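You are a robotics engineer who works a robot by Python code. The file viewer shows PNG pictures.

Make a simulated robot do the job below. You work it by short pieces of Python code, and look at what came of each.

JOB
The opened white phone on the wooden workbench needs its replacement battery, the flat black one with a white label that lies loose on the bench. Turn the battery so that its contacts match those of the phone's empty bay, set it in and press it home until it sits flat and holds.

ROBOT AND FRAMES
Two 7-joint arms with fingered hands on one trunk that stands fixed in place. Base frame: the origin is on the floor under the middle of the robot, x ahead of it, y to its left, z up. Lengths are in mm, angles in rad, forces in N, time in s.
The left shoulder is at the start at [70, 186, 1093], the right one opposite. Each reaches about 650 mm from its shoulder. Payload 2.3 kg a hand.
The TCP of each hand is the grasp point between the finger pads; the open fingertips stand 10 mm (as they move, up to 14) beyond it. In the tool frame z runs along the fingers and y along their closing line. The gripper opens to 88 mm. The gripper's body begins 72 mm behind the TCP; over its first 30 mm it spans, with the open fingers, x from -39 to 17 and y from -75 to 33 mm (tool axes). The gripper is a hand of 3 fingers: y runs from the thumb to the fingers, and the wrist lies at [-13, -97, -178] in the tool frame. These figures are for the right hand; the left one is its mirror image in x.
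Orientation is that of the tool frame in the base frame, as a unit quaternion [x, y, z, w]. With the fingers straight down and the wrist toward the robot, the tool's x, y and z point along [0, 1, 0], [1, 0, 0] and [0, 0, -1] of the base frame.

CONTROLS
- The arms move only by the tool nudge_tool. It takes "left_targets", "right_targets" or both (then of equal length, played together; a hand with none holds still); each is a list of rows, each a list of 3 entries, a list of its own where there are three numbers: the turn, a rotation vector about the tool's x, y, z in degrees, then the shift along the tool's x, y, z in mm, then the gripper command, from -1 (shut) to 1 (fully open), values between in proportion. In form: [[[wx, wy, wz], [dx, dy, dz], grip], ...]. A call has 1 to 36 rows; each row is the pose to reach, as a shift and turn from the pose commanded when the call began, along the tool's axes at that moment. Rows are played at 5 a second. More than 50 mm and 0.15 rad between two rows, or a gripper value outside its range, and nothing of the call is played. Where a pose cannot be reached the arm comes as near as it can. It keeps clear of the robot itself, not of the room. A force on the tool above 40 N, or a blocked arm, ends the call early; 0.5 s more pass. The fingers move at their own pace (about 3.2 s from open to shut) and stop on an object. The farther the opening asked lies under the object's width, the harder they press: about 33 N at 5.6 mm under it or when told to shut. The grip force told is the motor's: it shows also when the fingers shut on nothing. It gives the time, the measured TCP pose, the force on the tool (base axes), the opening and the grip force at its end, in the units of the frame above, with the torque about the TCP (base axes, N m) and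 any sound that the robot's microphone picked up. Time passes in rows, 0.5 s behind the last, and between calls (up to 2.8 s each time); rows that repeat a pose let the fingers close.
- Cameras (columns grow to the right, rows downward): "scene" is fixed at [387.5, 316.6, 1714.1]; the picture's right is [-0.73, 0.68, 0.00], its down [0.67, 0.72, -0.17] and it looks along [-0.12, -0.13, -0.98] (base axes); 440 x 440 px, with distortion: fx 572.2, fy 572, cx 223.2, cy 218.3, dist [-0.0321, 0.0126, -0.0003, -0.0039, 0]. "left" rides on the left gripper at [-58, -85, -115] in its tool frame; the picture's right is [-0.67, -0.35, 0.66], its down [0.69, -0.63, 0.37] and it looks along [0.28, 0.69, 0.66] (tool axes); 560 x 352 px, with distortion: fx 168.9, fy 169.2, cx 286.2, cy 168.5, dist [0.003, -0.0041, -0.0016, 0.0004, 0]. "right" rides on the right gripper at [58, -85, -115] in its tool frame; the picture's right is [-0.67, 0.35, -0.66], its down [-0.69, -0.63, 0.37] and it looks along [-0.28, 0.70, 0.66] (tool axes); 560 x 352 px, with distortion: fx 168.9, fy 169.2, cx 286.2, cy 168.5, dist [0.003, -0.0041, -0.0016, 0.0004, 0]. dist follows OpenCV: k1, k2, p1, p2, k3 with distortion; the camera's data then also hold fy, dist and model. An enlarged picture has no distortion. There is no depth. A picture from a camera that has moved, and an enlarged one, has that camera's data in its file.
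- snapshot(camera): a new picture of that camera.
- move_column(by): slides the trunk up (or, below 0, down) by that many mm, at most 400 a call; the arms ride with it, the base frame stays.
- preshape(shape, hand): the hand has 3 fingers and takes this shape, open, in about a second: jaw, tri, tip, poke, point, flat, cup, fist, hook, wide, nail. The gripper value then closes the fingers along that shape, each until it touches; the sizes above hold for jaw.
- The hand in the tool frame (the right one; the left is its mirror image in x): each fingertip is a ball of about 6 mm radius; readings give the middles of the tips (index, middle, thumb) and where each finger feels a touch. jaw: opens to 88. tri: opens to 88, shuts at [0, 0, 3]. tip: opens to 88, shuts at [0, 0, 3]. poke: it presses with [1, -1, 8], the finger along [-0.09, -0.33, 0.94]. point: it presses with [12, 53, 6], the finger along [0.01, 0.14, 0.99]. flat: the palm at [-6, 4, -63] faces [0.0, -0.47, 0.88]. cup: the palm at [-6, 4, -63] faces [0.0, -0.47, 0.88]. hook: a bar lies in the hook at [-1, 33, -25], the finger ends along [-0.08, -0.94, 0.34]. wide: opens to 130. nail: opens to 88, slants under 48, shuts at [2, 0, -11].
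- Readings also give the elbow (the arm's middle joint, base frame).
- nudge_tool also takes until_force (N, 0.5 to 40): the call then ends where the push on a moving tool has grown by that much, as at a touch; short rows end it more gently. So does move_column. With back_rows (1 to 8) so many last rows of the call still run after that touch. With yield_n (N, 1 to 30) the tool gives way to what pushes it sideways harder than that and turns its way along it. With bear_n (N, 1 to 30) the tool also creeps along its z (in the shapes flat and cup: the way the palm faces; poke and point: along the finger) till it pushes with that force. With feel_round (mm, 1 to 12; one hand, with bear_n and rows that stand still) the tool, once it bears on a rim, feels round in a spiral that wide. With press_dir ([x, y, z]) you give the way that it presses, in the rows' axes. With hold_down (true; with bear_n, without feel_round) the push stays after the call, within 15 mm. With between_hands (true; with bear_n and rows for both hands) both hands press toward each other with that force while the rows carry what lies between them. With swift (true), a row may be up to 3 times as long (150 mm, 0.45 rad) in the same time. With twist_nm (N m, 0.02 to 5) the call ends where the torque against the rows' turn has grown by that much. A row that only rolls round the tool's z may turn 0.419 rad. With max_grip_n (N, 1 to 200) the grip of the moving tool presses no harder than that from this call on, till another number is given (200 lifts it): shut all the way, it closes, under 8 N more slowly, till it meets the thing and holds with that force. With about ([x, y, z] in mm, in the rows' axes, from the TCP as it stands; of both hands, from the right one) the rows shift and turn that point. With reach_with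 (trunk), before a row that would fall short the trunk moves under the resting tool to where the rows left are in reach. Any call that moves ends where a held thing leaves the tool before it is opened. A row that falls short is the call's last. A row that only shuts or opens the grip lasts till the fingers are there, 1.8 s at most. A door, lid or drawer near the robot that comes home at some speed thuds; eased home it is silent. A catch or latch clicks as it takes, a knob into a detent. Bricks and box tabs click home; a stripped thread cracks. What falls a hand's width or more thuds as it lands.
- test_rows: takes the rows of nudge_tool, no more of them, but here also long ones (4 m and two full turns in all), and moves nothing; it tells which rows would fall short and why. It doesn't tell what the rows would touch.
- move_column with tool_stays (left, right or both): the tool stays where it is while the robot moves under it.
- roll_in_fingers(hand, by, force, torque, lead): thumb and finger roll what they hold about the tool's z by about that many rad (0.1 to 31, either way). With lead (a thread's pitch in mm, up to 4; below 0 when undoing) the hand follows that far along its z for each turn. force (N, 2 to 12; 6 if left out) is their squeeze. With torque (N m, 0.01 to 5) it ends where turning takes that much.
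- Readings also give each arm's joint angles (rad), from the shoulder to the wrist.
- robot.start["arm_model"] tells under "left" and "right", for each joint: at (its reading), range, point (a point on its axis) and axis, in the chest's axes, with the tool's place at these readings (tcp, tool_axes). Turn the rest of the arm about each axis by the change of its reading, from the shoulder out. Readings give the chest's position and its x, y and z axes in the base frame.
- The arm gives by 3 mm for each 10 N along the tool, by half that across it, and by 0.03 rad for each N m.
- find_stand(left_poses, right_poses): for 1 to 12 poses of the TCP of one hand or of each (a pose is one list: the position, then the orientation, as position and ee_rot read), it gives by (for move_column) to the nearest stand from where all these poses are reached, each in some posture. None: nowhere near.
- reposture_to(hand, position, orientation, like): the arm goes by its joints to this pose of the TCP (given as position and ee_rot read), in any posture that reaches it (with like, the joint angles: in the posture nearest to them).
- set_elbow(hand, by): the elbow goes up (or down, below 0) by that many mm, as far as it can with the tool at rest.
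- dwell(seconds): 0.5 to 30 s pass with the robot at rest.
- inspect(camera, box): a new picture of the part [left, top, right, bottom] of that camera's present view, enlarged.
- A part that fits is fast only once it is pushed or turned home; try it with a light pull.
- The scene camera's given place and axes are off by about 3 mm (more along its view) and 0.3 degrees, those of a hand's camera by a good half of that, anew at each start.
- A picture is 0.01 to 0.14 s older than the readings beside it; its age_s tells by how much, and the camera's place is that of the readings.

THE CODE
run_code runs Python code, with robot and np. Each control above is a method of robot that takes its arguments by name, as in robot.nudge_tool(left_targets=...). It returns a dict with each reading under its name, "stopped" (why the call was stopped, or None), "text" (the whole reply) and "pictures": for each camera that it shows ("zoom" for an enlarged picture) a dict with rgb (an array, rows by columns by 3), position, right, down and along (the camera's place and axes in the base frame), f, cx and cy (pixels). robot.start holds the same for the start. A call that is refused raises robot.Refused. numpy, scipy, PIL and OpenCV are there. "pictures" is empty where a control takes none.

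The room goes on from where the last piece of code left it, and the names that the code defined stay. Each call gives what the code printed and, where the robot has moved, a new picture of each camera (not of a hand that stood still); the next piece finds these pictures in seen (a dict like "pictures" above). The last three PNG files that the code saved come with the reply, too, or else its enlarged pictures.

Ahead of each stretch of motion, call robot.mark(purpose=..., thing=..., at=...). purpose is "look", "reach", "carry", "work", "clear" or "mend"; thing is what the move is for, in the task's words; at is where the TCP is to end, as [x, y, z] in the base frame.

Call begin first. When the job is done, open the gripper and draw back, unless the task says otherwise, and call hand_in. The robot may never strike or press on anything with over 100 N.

Request:
begin()

```text
The code runs in /workdir/runs/start0.
clock: 0.0
left_position: [258.8, 373.1, 1119.3]
left_ee_rot: [0.706, 0.708, 0.001, -0.001]
left_contact_force: [0.4, -0.3, 0.1]
left_ft_torque: [0.02, -0.02, 0.02]
left_gripper_width: 87.6
left_grip_force: 0.0
left_shape: jaw
left_fingertips: [[-5.2, 49.1, 2.3], [8.5, 50.0, 3.5], [-0.3, -49.7, 0.5]]
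left_joint angles: [2.747, -0.161, -1.555, 1.871, -2.089, 1.485, 1.456]
left_elbow: [158.1, 173.5, 1306.2]
right_position: [329.1, 18.7, 1099.0]
right_ee_rot: [0.708, 0.707, -0.002, -0.001]
right_contact_force: [-0.4, 0.2, -0.8]
right_ft_torque: [-0.01, 0.04, 0.01]
right_gripper_width: 87.5
right_grip_force: 0.1
right_shape: jaw
right_fingertips: [[4.6, 49.4, 2.1], [-9.3, 50.7, 2.5], [-0.5, -50.7, 1.1]]
right_joint angles: [2.597, 0.18, 1.4, 1.812, 1.913, 1.393, -1.574]
right_elbow: [190.9, -202.9, 1284.2]
trunk travel left (down, up): [-651.0, 189.0]
chest position: [4.7, 2.2, 1093.4]
chest axes: [[1.0, 0.0004, -0.003], [-0.0004, 1.0, -0.0018], [0.003, 0.0018, 1.0]]
at 0 s; pictures: scene, right, left
```

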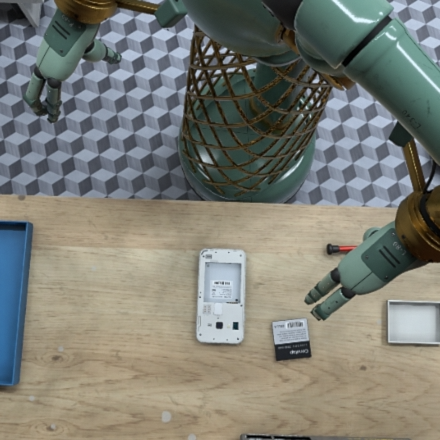

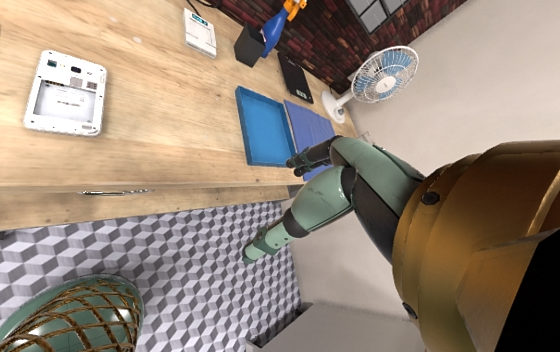

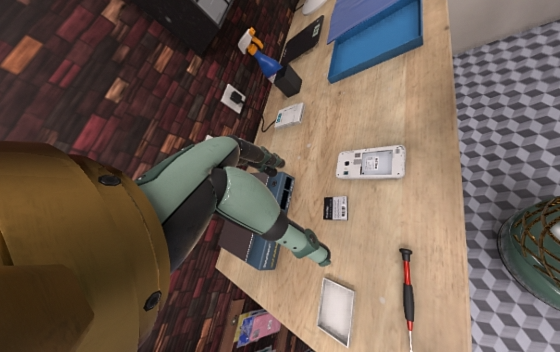

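```python
print(robot.start.keys())
for k,v in robot.start['pictures'].items():
    print(k,{a:b for a,b in v.items() if a!='rgb'})
print(robot.start['arm_model'])
from PIL import Image
r=robot.inspect(camera='scene',box=[180,235,330,385])
z=r['pictures']['zoom']; print({a:b for a,b in z.items() if a!='rgb'}, z['rgb'].shape)
Image.fromarray(z['rgb']).save('a.png')
r1=robot.inspect(camera='scene',box=[184,240,260,316]);Image.fromarray(r1['pictures']['zoom']['rgb']).save('b.png')
r2=robot.inspect(camera='scene',box=[255,303,329,377]);Image.fromarray(r2['pictures']['zoom']['rgb']).save('c.png')
```

```text
dict_keys(['stopped', 'text', 'clock', 'left_position', 'left_ee_rot', 'left_contact_force', 'left_ft_torque', 'left_gripper_width', 'left_grip_force', 'left_shape', 'left_fingertips', 'left_joint angles', 'left_elbow', 'right_position', 'right_ee_rot', 'right_contact_force', 'right_ft_torque', 'right_gripper_width', 'right_grip_force', 'right_shape', 'right_fingertips', 'right_joint angles', 'right_elbow', 'trunk travel left (down, up)', 'chest position', 'chest axes', 'pictures', 'arm_model'])
scene {'position': array([ 387.5,  316.6, 1714.1]), 'right': array([-0.7344,  0.6787,  0.    ]), 'down': array([ 0.6685,  0.7233, -0.1729]), 'along': array([-0.1174, -0.127 , -0.9849]), 'f': 572.2, 'cx': 223.2, 'cy': 218.3, 'fy': 572.0, 'dist': array([-0.0321,  0.0126, -0.0003, -0.0039,  0.    ]), 'model': 'radial', 'age_s': 0.109}
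right {'position': array([ 243.7,   78.3, 1215.4]), 'right': array([ 0.349 , -0.6672,  0.6581]), 'down': array([-0.6283, -0.6875, -0.364 ]), 'along': array([ 0.6953, -0.2864, -0.6591]), 'f': 168.9, 'cx': 286.2, 'cy': 168.5, 'fy': 169.2, 'dist': array([ 0.003 , -0.0041, -0.0016,  0.0004,  0.    ]), 'model': 'radial', 'age_s': 0.104}
left {'position': array([ 174.2,  316.6, 1234.6]), 'right': array([-0.3494, -0.6694, -0.6556]), 'down': array([-0.6294,  0.686 , -0.365 ]), 'along': array([ 0.6941,  0.2851, -0.661 ]), 'f': 168.9, 'cx': 286.2, 'cy': 168.5, 'fy': 169.2, 'dist': array([ 0.003 , -0.0041, -0.0016,  0.0004,  0.    ]), 'model': 'radial', 'age_s': 0.124}
{'left': {'at': [2.7468, -0.16127, -1.55544, 1.87152, -2.08951, 1.48562, 1.45613], 'range': [[-1.15192, 2.96706], [-0.40143, 2.56563], [-2.56563, 2.56563], [0.03491, 2.51327], [-2.86234, 2.86234], [-2.00713, 2.00713], [-3.00197, 3.00197]], 'point': [[66.7, 130.3, 0.1], [66.7, 184.0, 0.2], [92.6, 172.9, 62.8], [154.6, 169.6, 212.2], [160.8, 239.7, 224.3], [155.1, 382.0, 205.3], [188.5, 382.2, 161.6]], 'axis': [[0.0, -1.0, -0.0018], [-0.9243, -0.0007, 0.3818], [-0.3768, 0.1621, -0.912], [-0.9232, 0.0144, 0.384], [0.0396, -0.9904, 0.1324], [-0.7897, -0.1122, -0.6032], [-0.6067, -0.004, 0.7949]], 'slides': [False, False, False, False, False, False, False], 'tcp': [253.1, 370.2, 28.0], 'tool_axes': [[-0.0006, 1.0, 0.0046], [1.0, 0.0006, 0.0061], [0.0061, 0.0046, -1.0]]}, 'right': {'at': [2.59635, 0.18029, 1.40028, 1.81095, 1.91323, 1.39295, -1.57341], 'range': [[-1.15192, 2.96706], [-0.40143, 2.56563], [-2.56563, 2.56563], [0.03491, 2.51327], [-2.86234, 2.86234], [-2.00713, 2.00713], [-3.00197, 3.00197]], 'point': [[66.7, -134.1, -0.3], [66.7, -187.9, -0.4], [101.5, -200.3, 57.4], [188.3, -206.9, 193.8], [208.3, -139.1, 203.8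], [224.0, 2.3, 184.2], [257.3, 2.4, 140.4]], 'axis': [[0.0, -1.0, -0.0018], [0.8566, 0.0009, -0.516], [0.5076, -0.1808, 0.8424], [-0.8285, 0.166, 0.5349], [0.109, 0.9846, -0.1367], [-0.7956, 0.004, -0.6058], [0.6058, 0.0022, -0.7956]], 'slides': [False, False, False, False, False, False, False], 'tcp': [321.7, 15.5, 6.9], 'tool_axes': [[-0.0003, 1.0, 0.0025], [1.0, 0.0003, 0.0051], [0.0051, 0.0025, -1.0]]}}
{'position': array([ 387.5,  316.6, 1714.1]), 'right': array([-0.7344,  0.6787,  0.    ]), 'down': array([ 0.6685,  0.7233, -0.1729]), 'along': array([-0.1174, -0.127 , -0.9849]), 'f': 1667.2, 'cx': 125.9, 'cy': -48.7, 'age_s': 0.109} (440, 440, 3)
at 0 s; pictures: a.png, b.png, c.png
```

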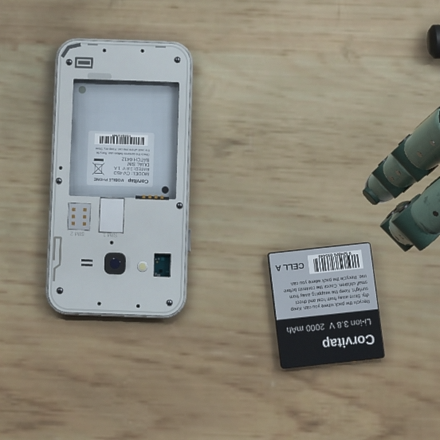

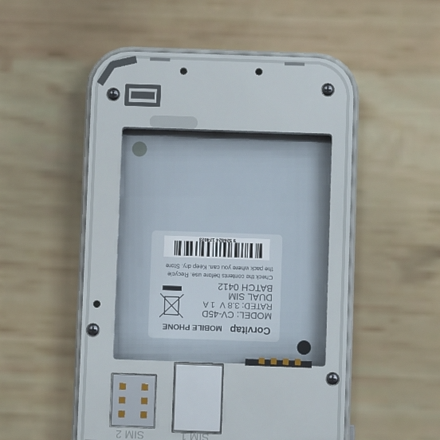

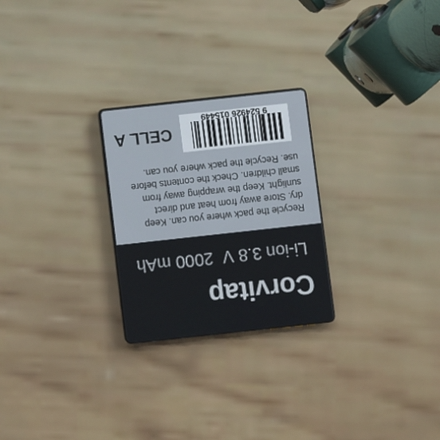

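```python
Z={'s_ph':r1['pictures']['zoom'],'s_bat':r2['pictures']['zoom'],'s_all':z}
def insp(cam,box,name,up=1):
    r=robot.inspect(camera=cam,box=box); p=r['pictures']['zoom']; Z[name]=p
    im=Image.fromarray(p['rgb']); 
    if up!=1: im=im.resize((im.width*up,im.height*up),Image.LANCZOS)
    im.save(name+'.png'); print(name,p['rgb'].shape,{a:b for a,b in p.items() if a!='rgb'}); return p
insp('left',[306,190,366,228],'l_bat',2)
insp('left',[326,134,416,191],'l_ph',2)
insp('right',[0,42,160,143],'r_ph',2)
```

```text
l_bat (350, 560, 3) {'position': array([ 174.2,  316.6, 1234.6]), 'right': array([-0.3494, -0.6694, -0.6556]), 'down': array([-0.6294,  0.686 , -0.365 ]), 'along': array([ 0.6941,  0.2851, -0.661 ]), 'f': 1554.9, 'cx': -178.7, 'cy': -197.7, 'age_s': 0.124}
l_ph (350, 560, 3) {'position': array([ 174.2,  316.6, 1234.6]), 'right': array([-0.3494, -0.6694, -0.6556]), 'down': array([-0.6294,  0.686 , -0.365 ]), 'along': array([ 0.6941,  0.2851, -0.661 ]), 'f': 1037.4, 'cx': -240.6, 'cy': 211.2, 'age_s': 0.124}
r_ph (350, 560, 3) {'position': array([ 243.7,   78.3, 1215.4]), 'right': array([ 0.349 , -0.6672,  0.6581]), 'down': array([-0.6283, -0.6875, -0.364 ]), 'along': array([ 0.6953, -0.2864, -0.6591]), 'f': 543.6, 'cx': 966.0, 'cy': 426.6, 'age_s': 0.104}
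at 0 s; pictures: l_bat.png, l_ph.png, r_ph.png
```

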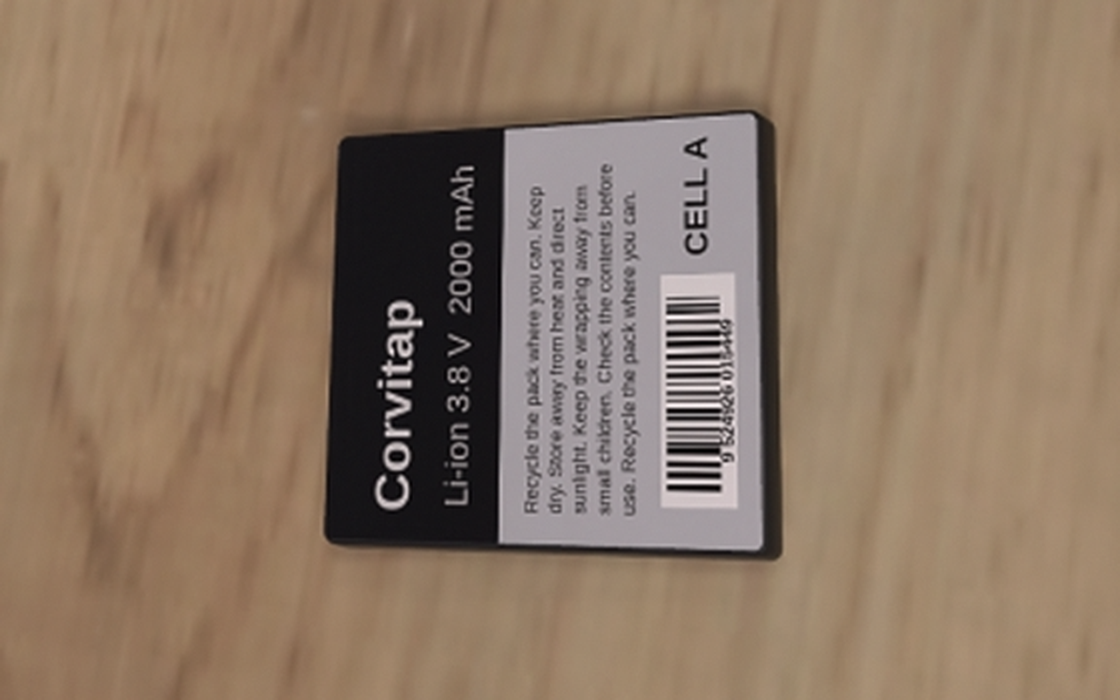

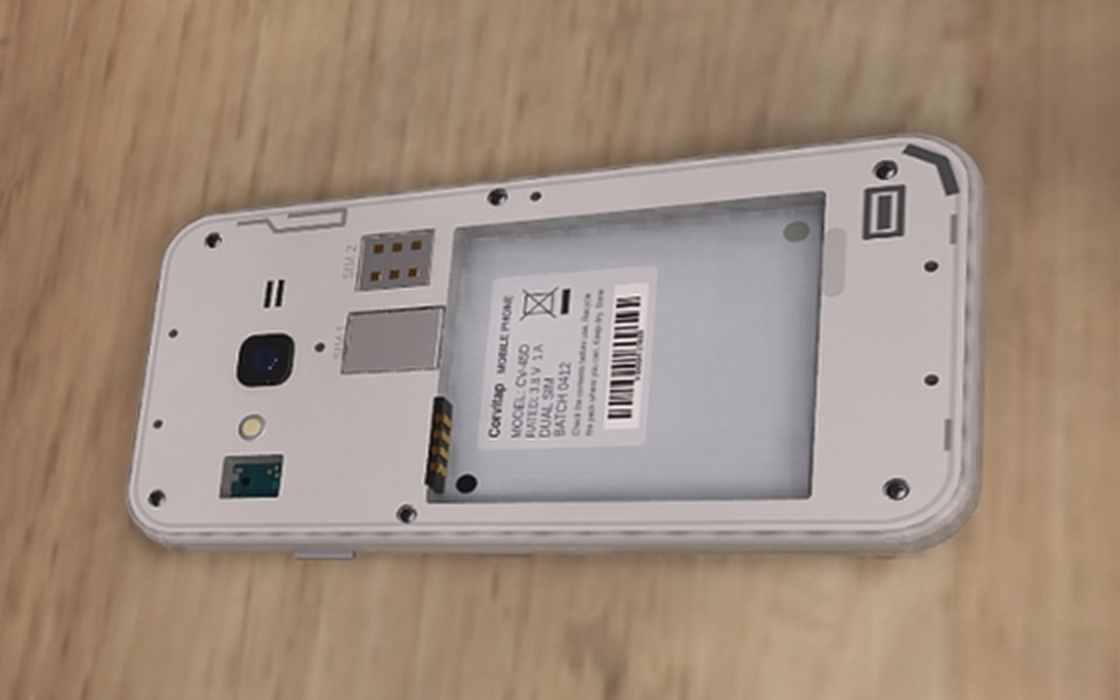

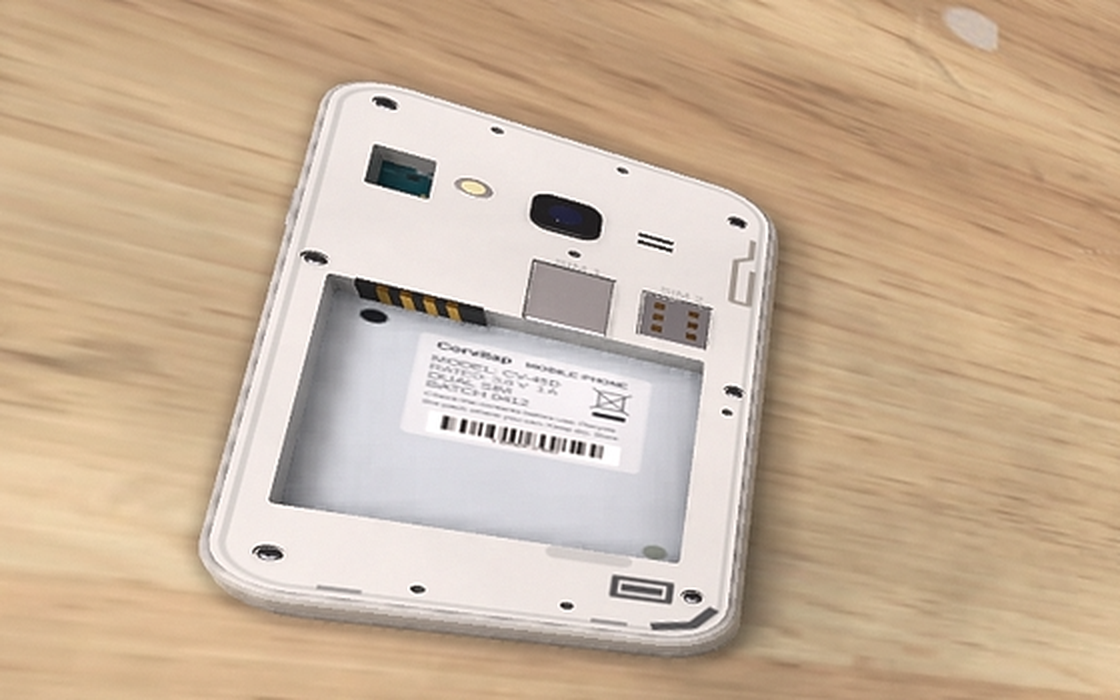

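```python
import cv2
from scipy.spatial.transform import Rotation as Rot
def ray(p,uv):
    u,v=uv
    if 'dist' in p:
        K=np.array([[p['f'],0,p['cx']],[0,p.get('fy',p['f']),p['cy']],[0,0,1]])
        x,y=cv2.undistortPoints(np.array([[[u,v]]],float),K,np.array(p['dist'])).ravel()
    else:
        x=(u-p['cx'])/p['f']; y=(v-p['cy'])/p['f']
    d=x*np.array(p['right'])+y*np.array(p['down'])+np.array(p['along'])
    return np.array(p['position'],float),d/np.linalg.norm(d)
def tri(rays):
    A=np.zeros((3,3));b=np.zeros(3)
    for o,d in rays:
        M=np.eye(3)-np.outer(d,d);A+=M;b+=M@o
    X=np.linalg.solve(A,b)
    return X,[round(float(np.linalg.norm((np.eye(3)-np.outer(d,d))@(X-o))),2) for o,d in rays]
def onz(p,uv,z):
    o,d=ray(p,uv); return o+d*(z-o[2])/d[2]
def proj(p,X):
    X=np.array(X,float)-p['position']; x=X@p['right']/(X@p['along']); y=X@p['down']/(X@p['along'])
    return np.array([p['cx']+p['f']*x,p['cy']+p['f']*y])
h=lambda u,v:((u+.5)/2-.5,(v+.5)/2-.5)
np.set_printoptions(precision=2,suppress=True)
F={'screw_nearR':((113,94),h(885,170),h(692,596)),
'screw_nearL':((328,90),h(897,489),h(267,552)),
'screw_midR':((93,329),h(498,196),h(733,391)),
'screw_midL':((332,379),h(406,514),h(313,257)),
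'bay_nearR':((122,128),h(826,191),h(679,562)),
'bay_nearL':((332,135),h(811,498),h(269,501)),
'bay_farR':((113,359),h(455,227),h(704,362)),
'bay_farL':((325,366),h(426,503),h(329,275))}
for k,(a,b,c) in F.items():
    R=[ray(Z['s_ph'],a),ray(Z['l_ph'],b),ray(Z['r_ph'],c)]
    print(k,tri(R),tri(R[1:]))
B={'nearR':((99,109),h(757,110)),'nearL':((304,87),h(765,552)),'farL':((335,321),h(324,545)),'farR':((125,344),h(339,137))}
for k,(a,b) in B.items():
    print(k,tri([ray(Z['s_bat'],a),ray(Z['l_bat'],b)]))
```

```text
screw_nearR (array([350.54, 234.87, 892.42]), [3.54, 3.61, 2.19]) (array([354.51, 237.03, 885.75]), [0.26, 0.26])
screw_nearL (array([310.6 , 270.53, 892.18]), [3.65, 3.55, 2.46]) (array([313.91, 273.33, 885.42]), [0.38, 0.38])
screw_midR (array([393.19, 274.15, 893.24]), [3.21, 3.7, 2.3]) (array([398.31, 277.01, 886.05]), [0.03, 0.03])
screw_midL (array([358.35, 323.13, 892.84]), [3.37, 3.89, 2.57]) (array([363.08, 327.25, 885.01]), [0.01, 0.01])
bay_nearR (array([354.52, 242.5 , 892.33]), [3.36, 3.43, 2.28]) (array([358.46, 244.7 , 885.84]), [0.43, 0.43])
bay_nearL (array([317.57, 279.3 , 892.29]), [3.58, 3.51, 2.6]) (array([321.09, 282.23, 885.39]), [0.46, 0.46])
bay_farR (array([394.5 , 282.75, 892.76]), [3.13, 3.67, 2.3]) (array([399.66, 285.72, 885.57]), [0.08, 0.08])
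bay_farL (array([357.62, 319.52, 892.31]), [3.42, 3.89, 2.68]) (array([362.48, 323.53, 884.36]), [0.06, 0.06])
nearR (array([339.41, 368.96, 897.47]), [2.98, 2.98])
nearL (array([299.87, 397.83, 899.68]), [2.67, 2.67])
farL (array([332.13, 441.55, 898.09]), [2.35, 2.35])
farR (array([372.3 , 412.26, 896.39]), [2.57, 2.57])
at 0 s; pictures: none, as the robot has not moved
```

```python
def gam(a,g=0.5): return (255*(a/255.)**g).astype(np.uint8)
p=insp('scene',[270,318,316,364],'s_bat2')
Image.fromarray(gam(p['rgb'])).resize((1100,1100),Image.BICUBIC).save('s_bat2.png')
p=insp('left',[316,194,360,222],'l_bat2')
Image.fromarray(gam(p['rgb'])).resize((1120,700),Image.BICUBIC).save('l_bat2.png')
p=insp('scene',[198,258,248,308],'s_bay2')
Image.fromarray(p['rgb']).resize((1100,1100),Image.BICUBIC).save('s_bay2.png')
```

```text
s_bat2 (440, 440, 3) {'position': array([ 387.5,  316.6, 1714.1]), 'right': array([-0.73,  0.68,  0.  ]), 'down': array([ 0.67,  0.72, -0.17]), 'along': array([-0.12, -0.13, -0.98]), 'f': 5417.7, 'cx': -444.8, 'cy': -946.3, 'age_s': 0.109}
l_bat2 (350, 560, 3) {'position': array([ 174.2,  316.6, 1234.6]), 'right': array([-0.35, -0.67, -0.66]), 'down': array([-0.63,  0.69, -0.36]), 'along': array([ 0.69,  0.29, -0.66]), 'f': 2109.1, 'cx': -367.0, 'cy': -317.7, 'age_s': 0.124}
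s_bay2 (440, 440, 3) {'position': array([ 387.5,  316.6, 1714.1]), 'right': array([-0.73,  0.68,  0.  ]), 'down': array([ 0.67,  0.72, -0.17]), 'along': array([-0.12, -0.13, -0.98]), 'f': 5026.4, 'cx': 221.0, 'cy': -349.1, 'age_s': 0.109}
at 0 s; pictures: s_bat2.png, l_bat2.png, s_bay2.png
```

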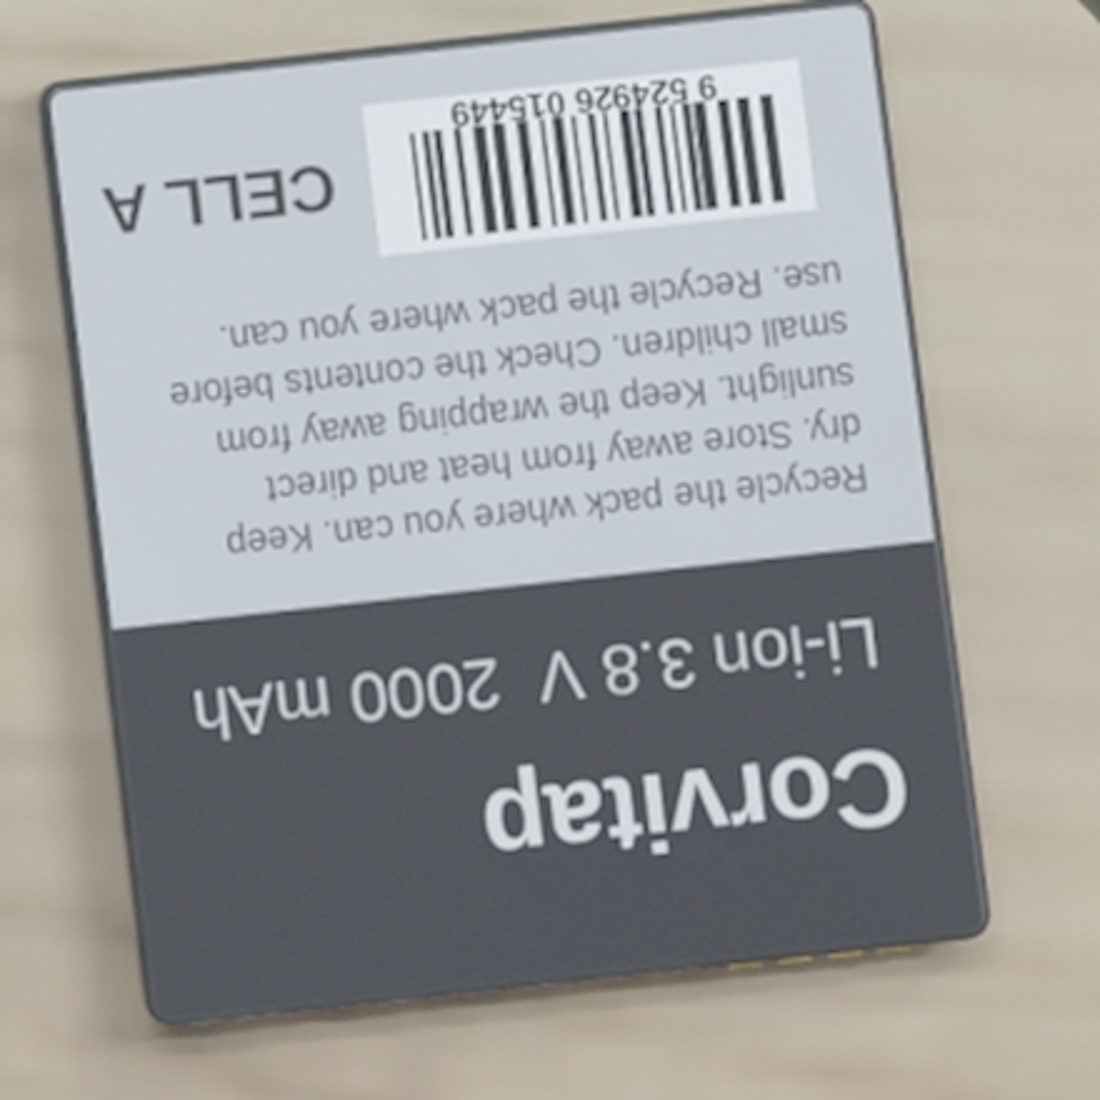

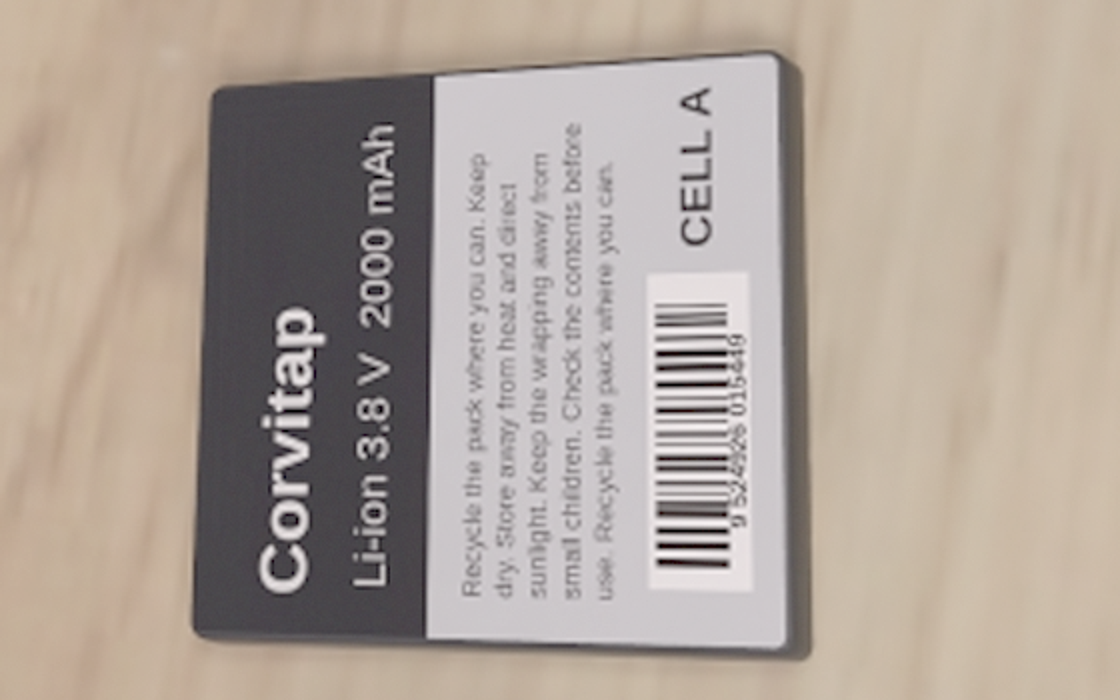

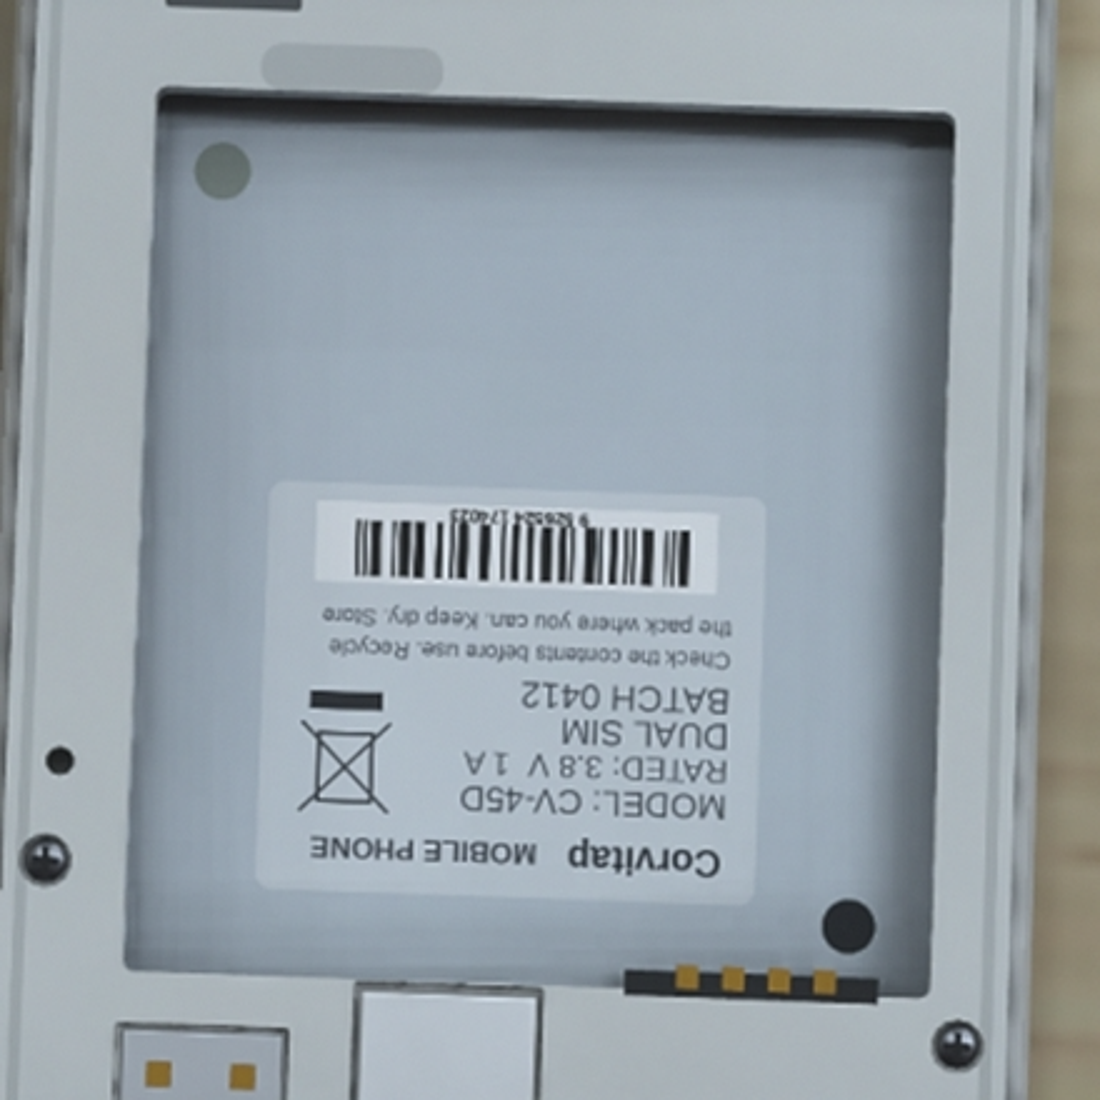

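```python
from scipy.optimize import least_squares
q=lambda u,v:((u+.5)/2.5-.5,(v+.5)/2.5-.5)
def adj(p,x):
    # x: 3 shift (camera axes, mm), 3 rot (camera axes, deg)
    M=np.array([p['right'],p['down'],p['along']]).T
    U,_,Vt=np.linalg.svd(M); M=U@Vt
    M2=M@Rot.from_rotvec(np.radians(x[3:6])).as_matrix()
    o=dict(p); o['position']=p['position']+M@x[:3]; o['right'],o['down'],o['along']=M2.T; return o
obs=[]
for k,(a,b,c) in F.items(): obs+=[(k,'s','s_ph',a),(k,'l','l_ph',b),(k,'r','r_ph',c)]
B2={'lab_R':(q(111,630),h(435,75)),'lab_L':(q(934,541),h(426,638)),'bc1':(q(363,105),h(754,270)),'bc2':(q(799,59),h(754,591)),'bc3':(q(818,208),h(649,589)),'bc4':(q(381,256),h(648,273))}
for k,(a,b) in B2.items(): obs+=[(k,'s','s_bat2',a),(k,'l','l_bat2',b)]
names=sorted({o[0] for o in obs})
sig={'s':np.array([2,2,4,.2,.2,.2]),'l':np.array([1.1,1.1,2,.11,.11,.11]),'r':np.array([1.1,1.1,2,.11,.11,.11])}
def res(x):
    C={'s':x[:6],'l':x[6:12],'r':x[12:18]}; P=dict(zip(names,x[18:].reshape(-1,3)))
    r=[C[c]/sig[c] for c in C]
    for k,c,im,uv in obs: r.append((proj(adj(Z[im],C[c]),P[k])-uv)/0.6)
    return np.concatenate(r)
x0=np.r_[np.zeros(18),np.concatenate([tri([ray(Z[o[2]],o[3]) for o in obs if o[0]==k])[0] for k in names])]
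s=least_squares(res,x0); print(s.cost,s.x[:18].reshape(3,6))
P=dict(zip(names,s.x[18:].reshape(-1,3)))
for k in P: print(k,P[k])
cov=np.linalg.inv(s.jac.T@s.jac); print(np.sqrt(np.diag(cov))[18:21])
CS,CL,CR=s.x[:18].reshape(3,6)
zp=np.mean([P[k][2] for k in P if k.startswith('bay')]); zb=np.mean([P[k][2] for k in B2]); print(zp,zb)
def rect(c):
    c=np.array(c); L=(c[3]-c[0]+c[2]-c[1])/2; W=(c[1]-c[0]+c[2]-c[3])/2
    print('centre',c.mean(0),'L',np.linalg.norm(L),'W',np.linalg.norm(W),'ang',np.degrees(np.arctan2(L[1],L[0])),np.degrees(np.arctan2(W[1],W[0]))-90)
rect([onz(adj(Z['s_bay2'],CS),q(*u),zp) for u in [(158,87),(956,113),(929,997),(123,968)]])
rect([onz(adj(Z['s_bat2'],CS),q(*u),zb) for u in [(38,85),(871,-5),(992,935),(149,1027)]])
rect([onz(adj(Z['l_bat2'],CL),h(*u),zb) for u in [(210,87),(783,48),(790,652),(192,637)]])
```

```text
10.951090192612483 [[ 0.15  1.99 -1.66 -0.3   0.03  0.11]
 [ 0.73 -0.39  1.06  0.    0.07 -0.04]
 [ 0.01  0.06 -2.7   0.05 -0.06  0.02]]
bay_farL [359.24 322.35 889.93]
bay_farR [396.39 285.4  890.26]
bay_nearL [318.77 281.84 890.13]
bay_nearR [355.99 244.84 889.87]
bc1 [330.38 385.89 886.71]
bc2 [309.26 401.83 887.16]
bc3 [314.59 408.92 887.43]
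bc4 [335.79 393.1  887.31]
lab_L [323.15 427.69 887.33]
lab_R [362.84 397.97 887.24]
screw_midL [359.97 325.96 890.53]
screw_midR [395.04 276.72 890.74]
screw_nearL [311.73 273.03 890.2 ]
screw_nearR [351.97 237.18 890.12]
[1.52 1.14 2.53]
890.0483098524248 887.1978602641516
centre [357.4  283.53 890.05] L 57.460803321035826 W 52.46118109260172 ang 45.12580531099789 45.18565195274141
centre [340.29 409.13 887.2 ] L 55.46007578459252 W 50.557693528915294 ang 53.178130288747795 53.193275071682564
centre [340.18 409.18 887.2 ] L 50.27340286005741 W 55.03881251618448 ang 143.1345800563348 -216.83507768530018
at 0 s; pictures: none, as the robot has not moved
```

```python
def Rdown(yaw,tilt=0.):
    a=np.radians(yaw); y=np.array([np.cos(a),np.sin(a),0]); zz=np.array([0,0,-1.]); x=np.cross(y,zz)
    return Rot.from_matrix(np.c_[x,y,zz])*Rot.from_rotvec([0,np.radians(tilt),0])
last=robot.start
def pose(r=None):
    r=r or last
    return np.array(r['left_position'],float),Rot.from_quat(r['left_ee_rot'])
def row(p,R,g,p0=None,R0=None):
    if p0 is None: p0,R0=pose()
    return [np.degrees((R0.inv()*R).as_rotvec()).tolist(),R0.inv().apply(np.array(p)-p0).tolist(),float(g)]
def ease(n): 
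    t=np.arange(1,n+1)/n; return t*t*(3-2*t)
def line(p,R,g,n):
    p0,R0=pose(); rv=(R0.inv()*R).as_rotvec()
    return [row(p0+(np.array(p)-p0)*s_,R0*Rot.from_rotvec(rv*s_),g) for s_ in ease(n)]
G=lambda w:w/44.-1
rows=line([338,406,930],Rdown(-36.8),G(64),10)+[row([338,406,893],Rdown(-36.8),G(64)),row([338,406,920],Rdown(-36.8),G(64)),row([355,281,920],Rdown(-44.8,-8),G(64)),row([355,281,900],Rdown(-44.8,-8),G(64))]
print(robot.test_rows(left_targets=rows)['text'])
print(robot.find_stand(left_poses=[[338,406,893]+Rdown(-36.8).as_quat().tolist(),[355,281,900]+Rdown(-44.8,-8).as_quat().tolist()])['text'])
pl=adj(Z['l_bat2'],CL)
X=onz(pl,h(787,350),zb)
for t in (4,5,6): print(t,proj(pl,X-[0,0,t])*2+.5)
print(Rdown(-44.8,-8).as_matrix())
S=robot.start['pictures']['scene']
for n,u in dict(tray1=(388,300),tray2=(388,345),sd=(327,249)).items(): print(n,onz(adj(S,CS),u,885))
insp('left',[200,110,400,290],'l_f',2)
insp('scene',[295,255,375,335],'s_f',2);
```

```text
every row is in reach
left fingertips at the last pose, as now bent (base frame): [[386.0, 242.0, 899.0], [396.0, 251.0, 896.0], [319.0, 316.0, 899.0]]
by: 0.0
4 [806.77 360.03]
5 [811.67 362.52]
6 [816.54 364.99]
[[ 0.7   0.71 -0.1 ]
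 [ 0.7  -0.7  -0.1 ]
 [-0.14  0.   -0.99]]
tray1 [199.31 464.91 885.  ]
tray2 [244.72 509.74 885.  ]
sd [212.24 351.61 885.  ]
l_f (350, 560, 3) {'position': array([ 174.2,  316.6, 1234.6]), 'right': array([-0.35, -0.67, -0.66]), 'down': array([-0.63,  0.69, -0.36]), 'along': array([ 0.69,  0.29, -0.66]), 'f': 328.0, 'cx': 253.1, 'cy': 113.1, 'age_s': 0.124}
s_f (440, 440, 3) {'position': array([ 387.5,  316.6, 1714.1]), 'right': array([-0.73,  0.68,  0.  ]), 'down': array([ 0.67,  0.72, -0.17]), 'along': array([-0.12, -0.13, -0.98]), 'f': 3110.8, 'cx': -391.4, 'cy': -199.3, 'age_s': 0.109}
at 0 s; pictures: scene, l_f.png, s_f.png
```

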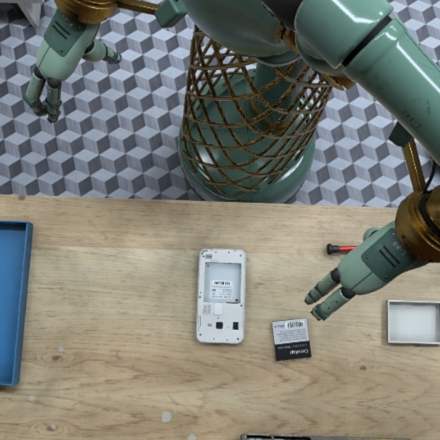

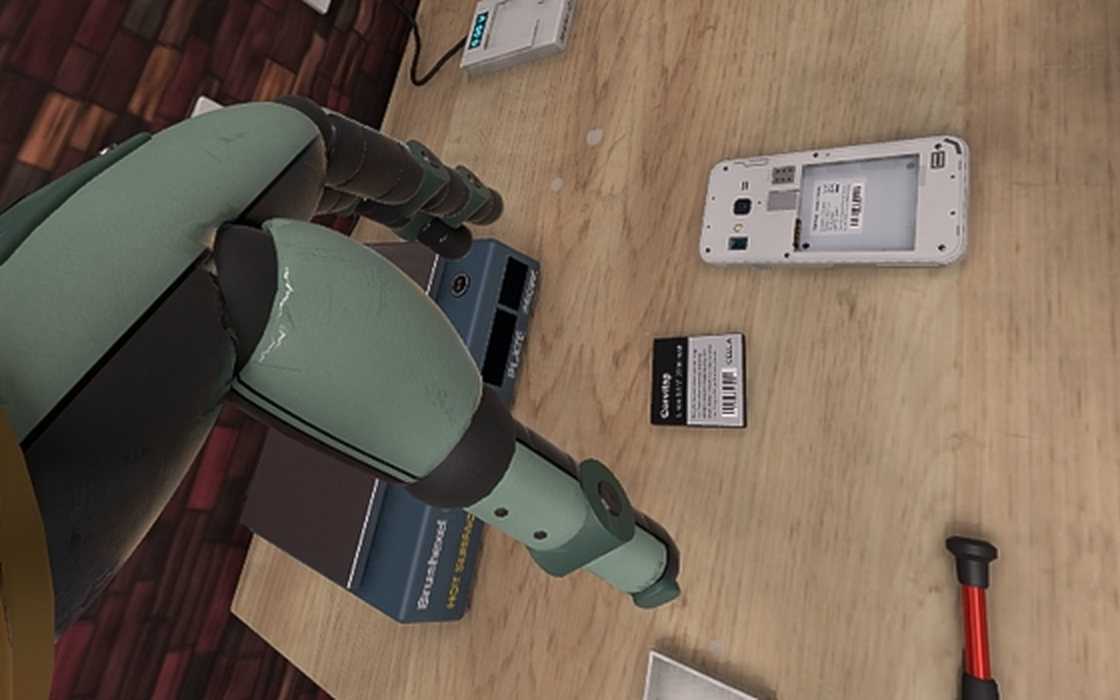

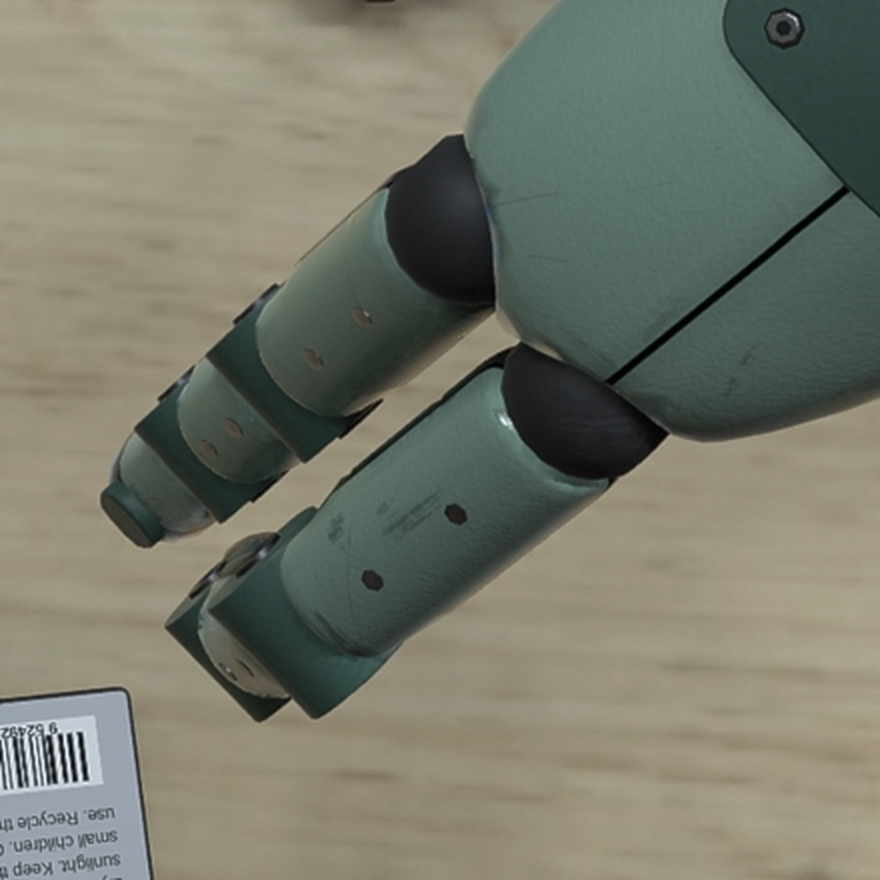

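```python
robot.mark(purpose='reach',thing='replacement battery',at=[338,406,893])
last=robot.nudge_tool(left_targets=line([338,406,930],Rdown(-36.8),G(64),11))
print(last['text'])
HP={'start':pose(robot.start),'pre':pose()}
```

```text
clock: 3.2
left_position: [338.7, 407.0, 931.0]
left_ee_rot: [0.893, 0.449, -0.001, 0.0]
left_contact_force: [0.1, -0.3, -0.3]
left_ft_torque: [0.01, -0.02, 0.01]
left_gripper_width: 63.6
left_grip_force: 0.1
left_shape: jaw
left_fingertips: [[-4.5, 38.1, 2.9], [9.7, 38.2, 2.4], [0.6, -37.8, 2.8]]
left_joint angles: [2.297, 0.396, -1.051, 1.56, -1.878, 1.346, 0.796]
left_elbow: [230.2, 296.2, 1218.4]
right_position: [329.2, 18.6, 1099.0]
right_ee_rot: [0.708, 0.707, -0.002, -0.001]
right_contact_force: [0.1, 0.4, -0.6]
right_ft_torque: [0.01, 0.02, 0.05]
right_gripper_width: 87.7
right_grip_force: 0.0
right_shape: jaw
right_fingertips: [[4.6, 49.4, 2.1], [-9.3, 50.7, 2.5], [-0.5, -50.7, 1.1]]
right_joint angles: [2.599, 0.185, 1.401, 1.817, 1.915, 1.395, -1.573]
right_elbow: [190.9, -205.9, 1289.6]
left joints allow a turn about the tool's z of: [1.396, -1.745]
trunk travel left (down, up): [-651.0, 189.0]
chest position: [4.5, 2.6, 1093.4]
chest axes: [[1.0, 0.0, -0.0039], [0.0, 1.0, -0.0028], [0.0039, 0.0028, 1.0]]
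at 3 s; pictures: scene, left
```

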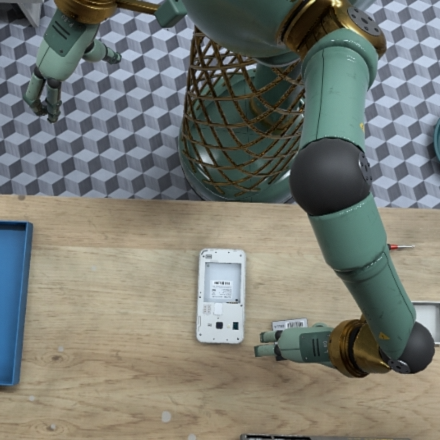

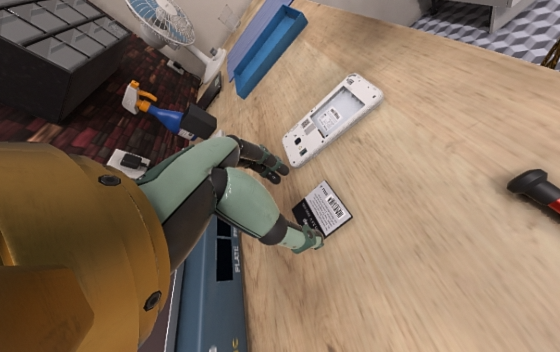

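```python
insp('left',[262,172,382,247],'l2_bat',2)
insp('left',[256,70,416,170],'l2_ph',2)
insp('left',[200,135,400,260],'l2_f',2);
```

```text
l2_bat (350, 560, 3) {'position': array([ 235.5,  410.2, 1046.5]), 'right': array([-0.68, -0.33, -0.65]), 'down': array([-0.1 ,  0.93, -0.36]), 'along': array([ 0.73, -0.18, -0.66]), 'f': 787.7, 'cx': 112.9, 'cy': -16.4, 'age_s': 0.102}
l2_ph (350, 560, 3) {'position': array([ 235.5,  410.2, 1046.5]), 'right': array([-0.68, -0.33, -0.65]), 'down': array([-0.1 ,  0.93, -0.36]), 'along': array([ 0.73, -0.18, -0.66]), 'f': 591.3, 'cx': 105.8, 'cy': 343.6, 'age_s': 0.102}
l2_f (350, 560, 3) {'position': array([ 235.5,  410.2, 1046.5]), 'right': array([-0.68, -0.33, -0.65]), 'down': array([-0.1 ,  0.93, -0.36]), 'along': array([ 0.73, -0.18, -0.66]), 'f': 472.3, 'cx': 241.5, 'cy': 93.4, 'age_s': 0.102}
at 3 s; pictures: l2_bat.png, l2_ph.png, l2_f.png
```

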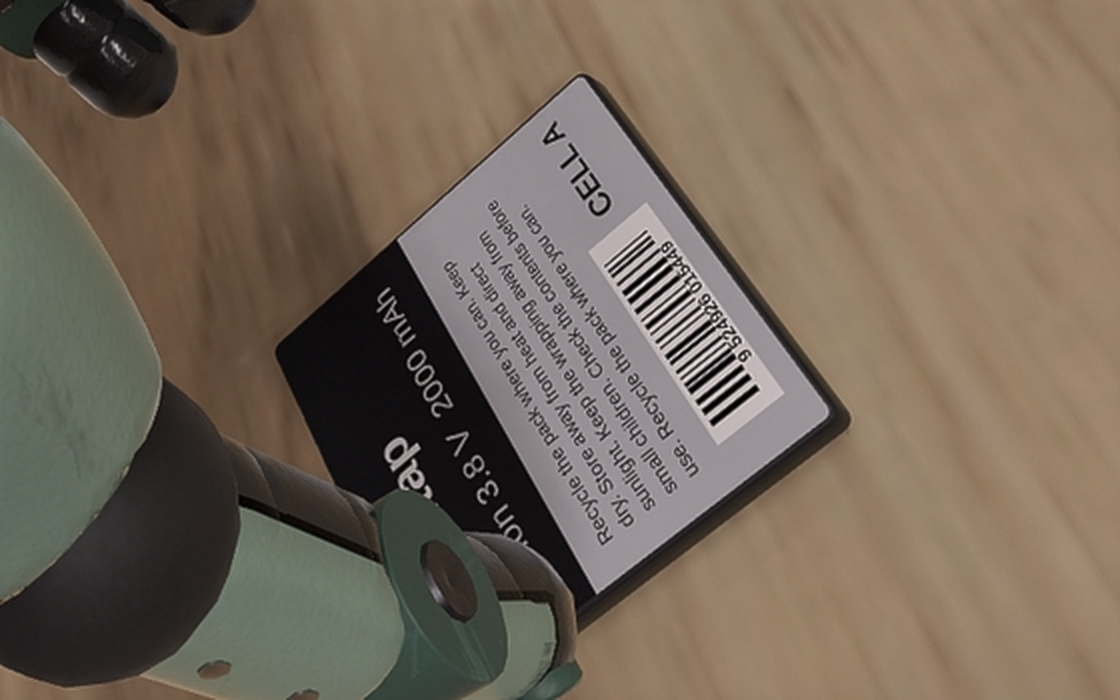

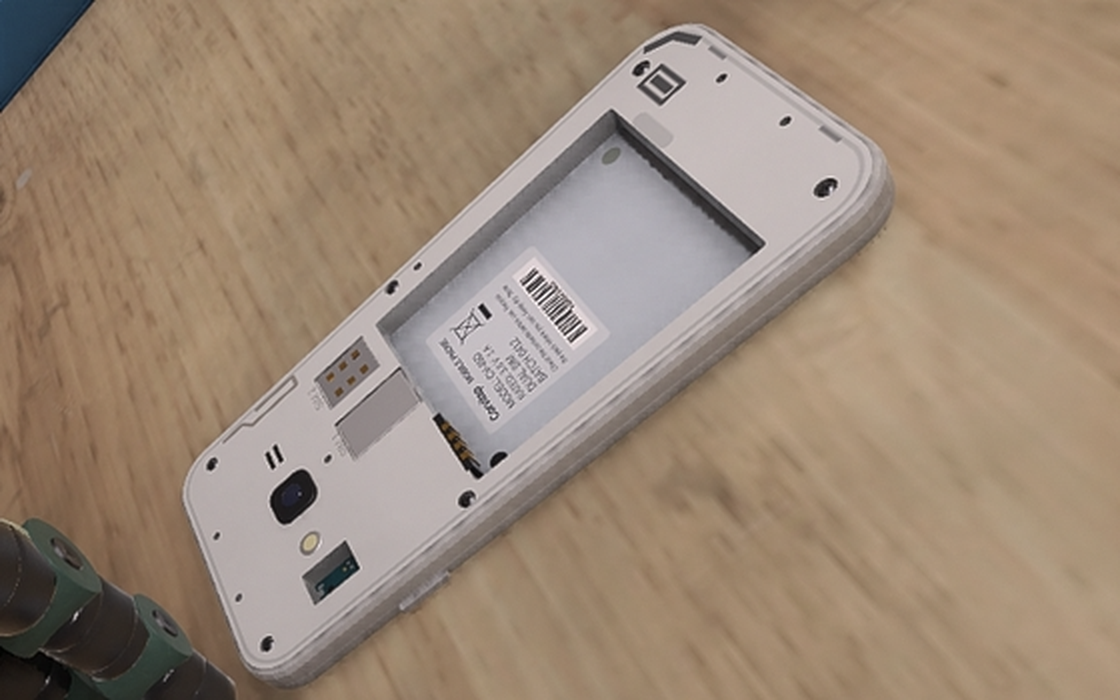

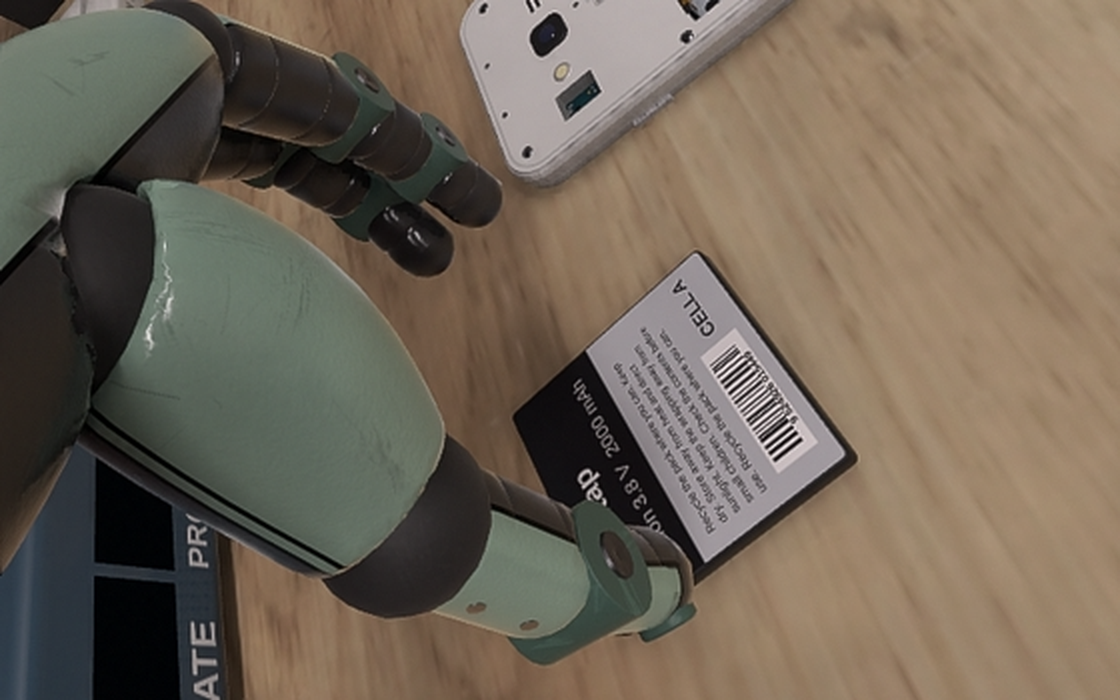

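```python
for k,u in dict(lab_R=(397,241),lab_L=(597,594),bc1=(646,203),bc2=(784,393),bc3=(718,445),bc4=(588,251)).items(): obs.append((k,'l','l2_bat',h(*u)))
for k,u in dict(bay_nearR=(612,109),bay_nearL=(766,244),bay_farR=(375,325),bay_farL=(481,479),screw_nearR=(641,68),screw_nearL=(825,187),screw_midR=(392,287),screw_midL=(467,499)).items(): obs.append((k,'l','l2_ph',h(*u)))
obs+=[('dot','s','s_bay2',q(222,171)),('dot','l','l_ph',h(797,231)),('dot','l','l2_ph',h(611,156)),('dot','r','r_ph',h(654.5,552))]
def BA(extra=None):
    global names,P,CS,CL,CR,zp,zb,VV
    names=sorted({o[0] for o in obs}); views=sorted({o[2].split('_')[0] for o in obs if o[1]=='l'}); nv=len(views)*6
    def res(x):
        C={'s':x[:6],'l':x[6:12],'r':x[12:18]}; V=dict(zip(views,x[18:18+nv].reshape(-1,6))); P=dict(zip(names,x[18+nv:].reshape(-1,3)))
        r=[C[c]/sig[c] for c in C]+[V[v]/np.array([.3,.3,.3,.08,.08,.08]) for v in V]
        A={}
        for k,c,im,uv in obs:
            if im not in A: A[im]=adj(Z[im],C[c]+V.get(im.split('_')[0],0))
            r.append((proj(A[im],P[k])-uv)/0.5)
        return np.concatenate(r)
    x0=np.r_[np.zeros(18+nv),np.concatenate([tri([ray(Z[o[2]],o[3]) for o in obs if o[0]==k])[0] for k in names])]
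    s=least_squares(res,x0); print(s.cost,s.x[:18+nv].reshape(-1,6))
    P=dict(zip(names,s.x[18+nv:].reshape(-1,3))); VV=dict(zip(views,s.x[18:18+nv].reshape(-1,6)))
    for k in P: print(k,P[k])
    cov=np.linalg.inv(s.jac.T@s.jac); print(np.sqrt(np.diag(cov))[18+nv:21+nv])
    CS,CL,CR=s.x[:18].reshape(3,6)
    zp=np.mean([P[k][2] for k in P if k.startswith('bay')]); zb=np.mean([P[k][2] for k in B2]); print(zp,zb)
BA()
bayc=[onz(adj(Z['s_bay2'],CS),q(*u),zp) for u in [(158,87),(956,113),(929,997),(123,968)]];rect(bayc)
batc=[onz(adj(Z['s_bat2'],CS),q(*u),zb) for u in [(38,85),(871,-5),(992,935),(149,1027)]];rect(batc)
pl=adj(Z['l2_bat'],CL+VV['l2']); X=onz(pl,h(835,413),zb)
for t in (4,5,6): print(t,proj(pl,X-[0,0,t])*2+.5)
p0,R0=pose(); pl=adj(Z['l2_f'],CL)
for t in last['left_fingertips']: print(proj(pl,p0+R0.apply(t))*2+.5, proj(Z['l2_f'],p0+R0.apply(t))*2+.5)
```

```text
31.080369817493814 [[ 0.22  1.59 -2.17 -0.28  0.02  0.14]
 [ 0.62 -0.4   0.76 -0.04  0.09 -0.03]
 [ 0.02  0.55 -2.62  0.02 -0.05 -0.01]
 [ 0.08 -0.07  0.08 -0.01  0.08 -0.07]
 [-0.03  0.04 -0.06 -0.02 -0.03  0.05]]
bay_farL [358.77 321.73 889.41]
bay_farR [396.08 284.88 889.76]
bay_nearL [318.38 281.29 889.75]
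bay_nearR [355.58 244.24 889.55]
bc1 [330.05 385.54 886.  ]
bc2 [308.88 401.48 886.38]
bc3 [314.21 408.61 886.5 ]
bc4 [335.45 392.74 886.43]
dot [355.89 250.69 884.82]
lab_L [322.78 427.39 886.31]
lab_R [362.56 397.67 886.18]
screw_midL [359.63 325.49 889.87]
screw_midR [394.76 276.21 890.12]
screw_nearL [311.37 272.47 889.88]
screw_nearR [351.59 236.6  889.89]
[0.88 0.76 1.32]
889.6183495708967 886.301345541086
centre [357.05 283.   889.62] L 57.531996767634425 W 52.525271331549064 ang 45.099562726573524 45.1585454632536
centre [339.95 408.8  886.3 ] L 55.55447068340032 W 50.643510390569865 ang 53.149592339687274 53.167590903635954
4 [850.72 419.97]
5 [854.56 421.67]
6 [858.38 423.36]
[467.46 204.7 ] [472.36 203.21]
[416.55 253.54] [421.62 251.92]
[632.75 593.14] [638.31 588.6 ]
at 3 s; pictures: none, as the robot has not moved
```

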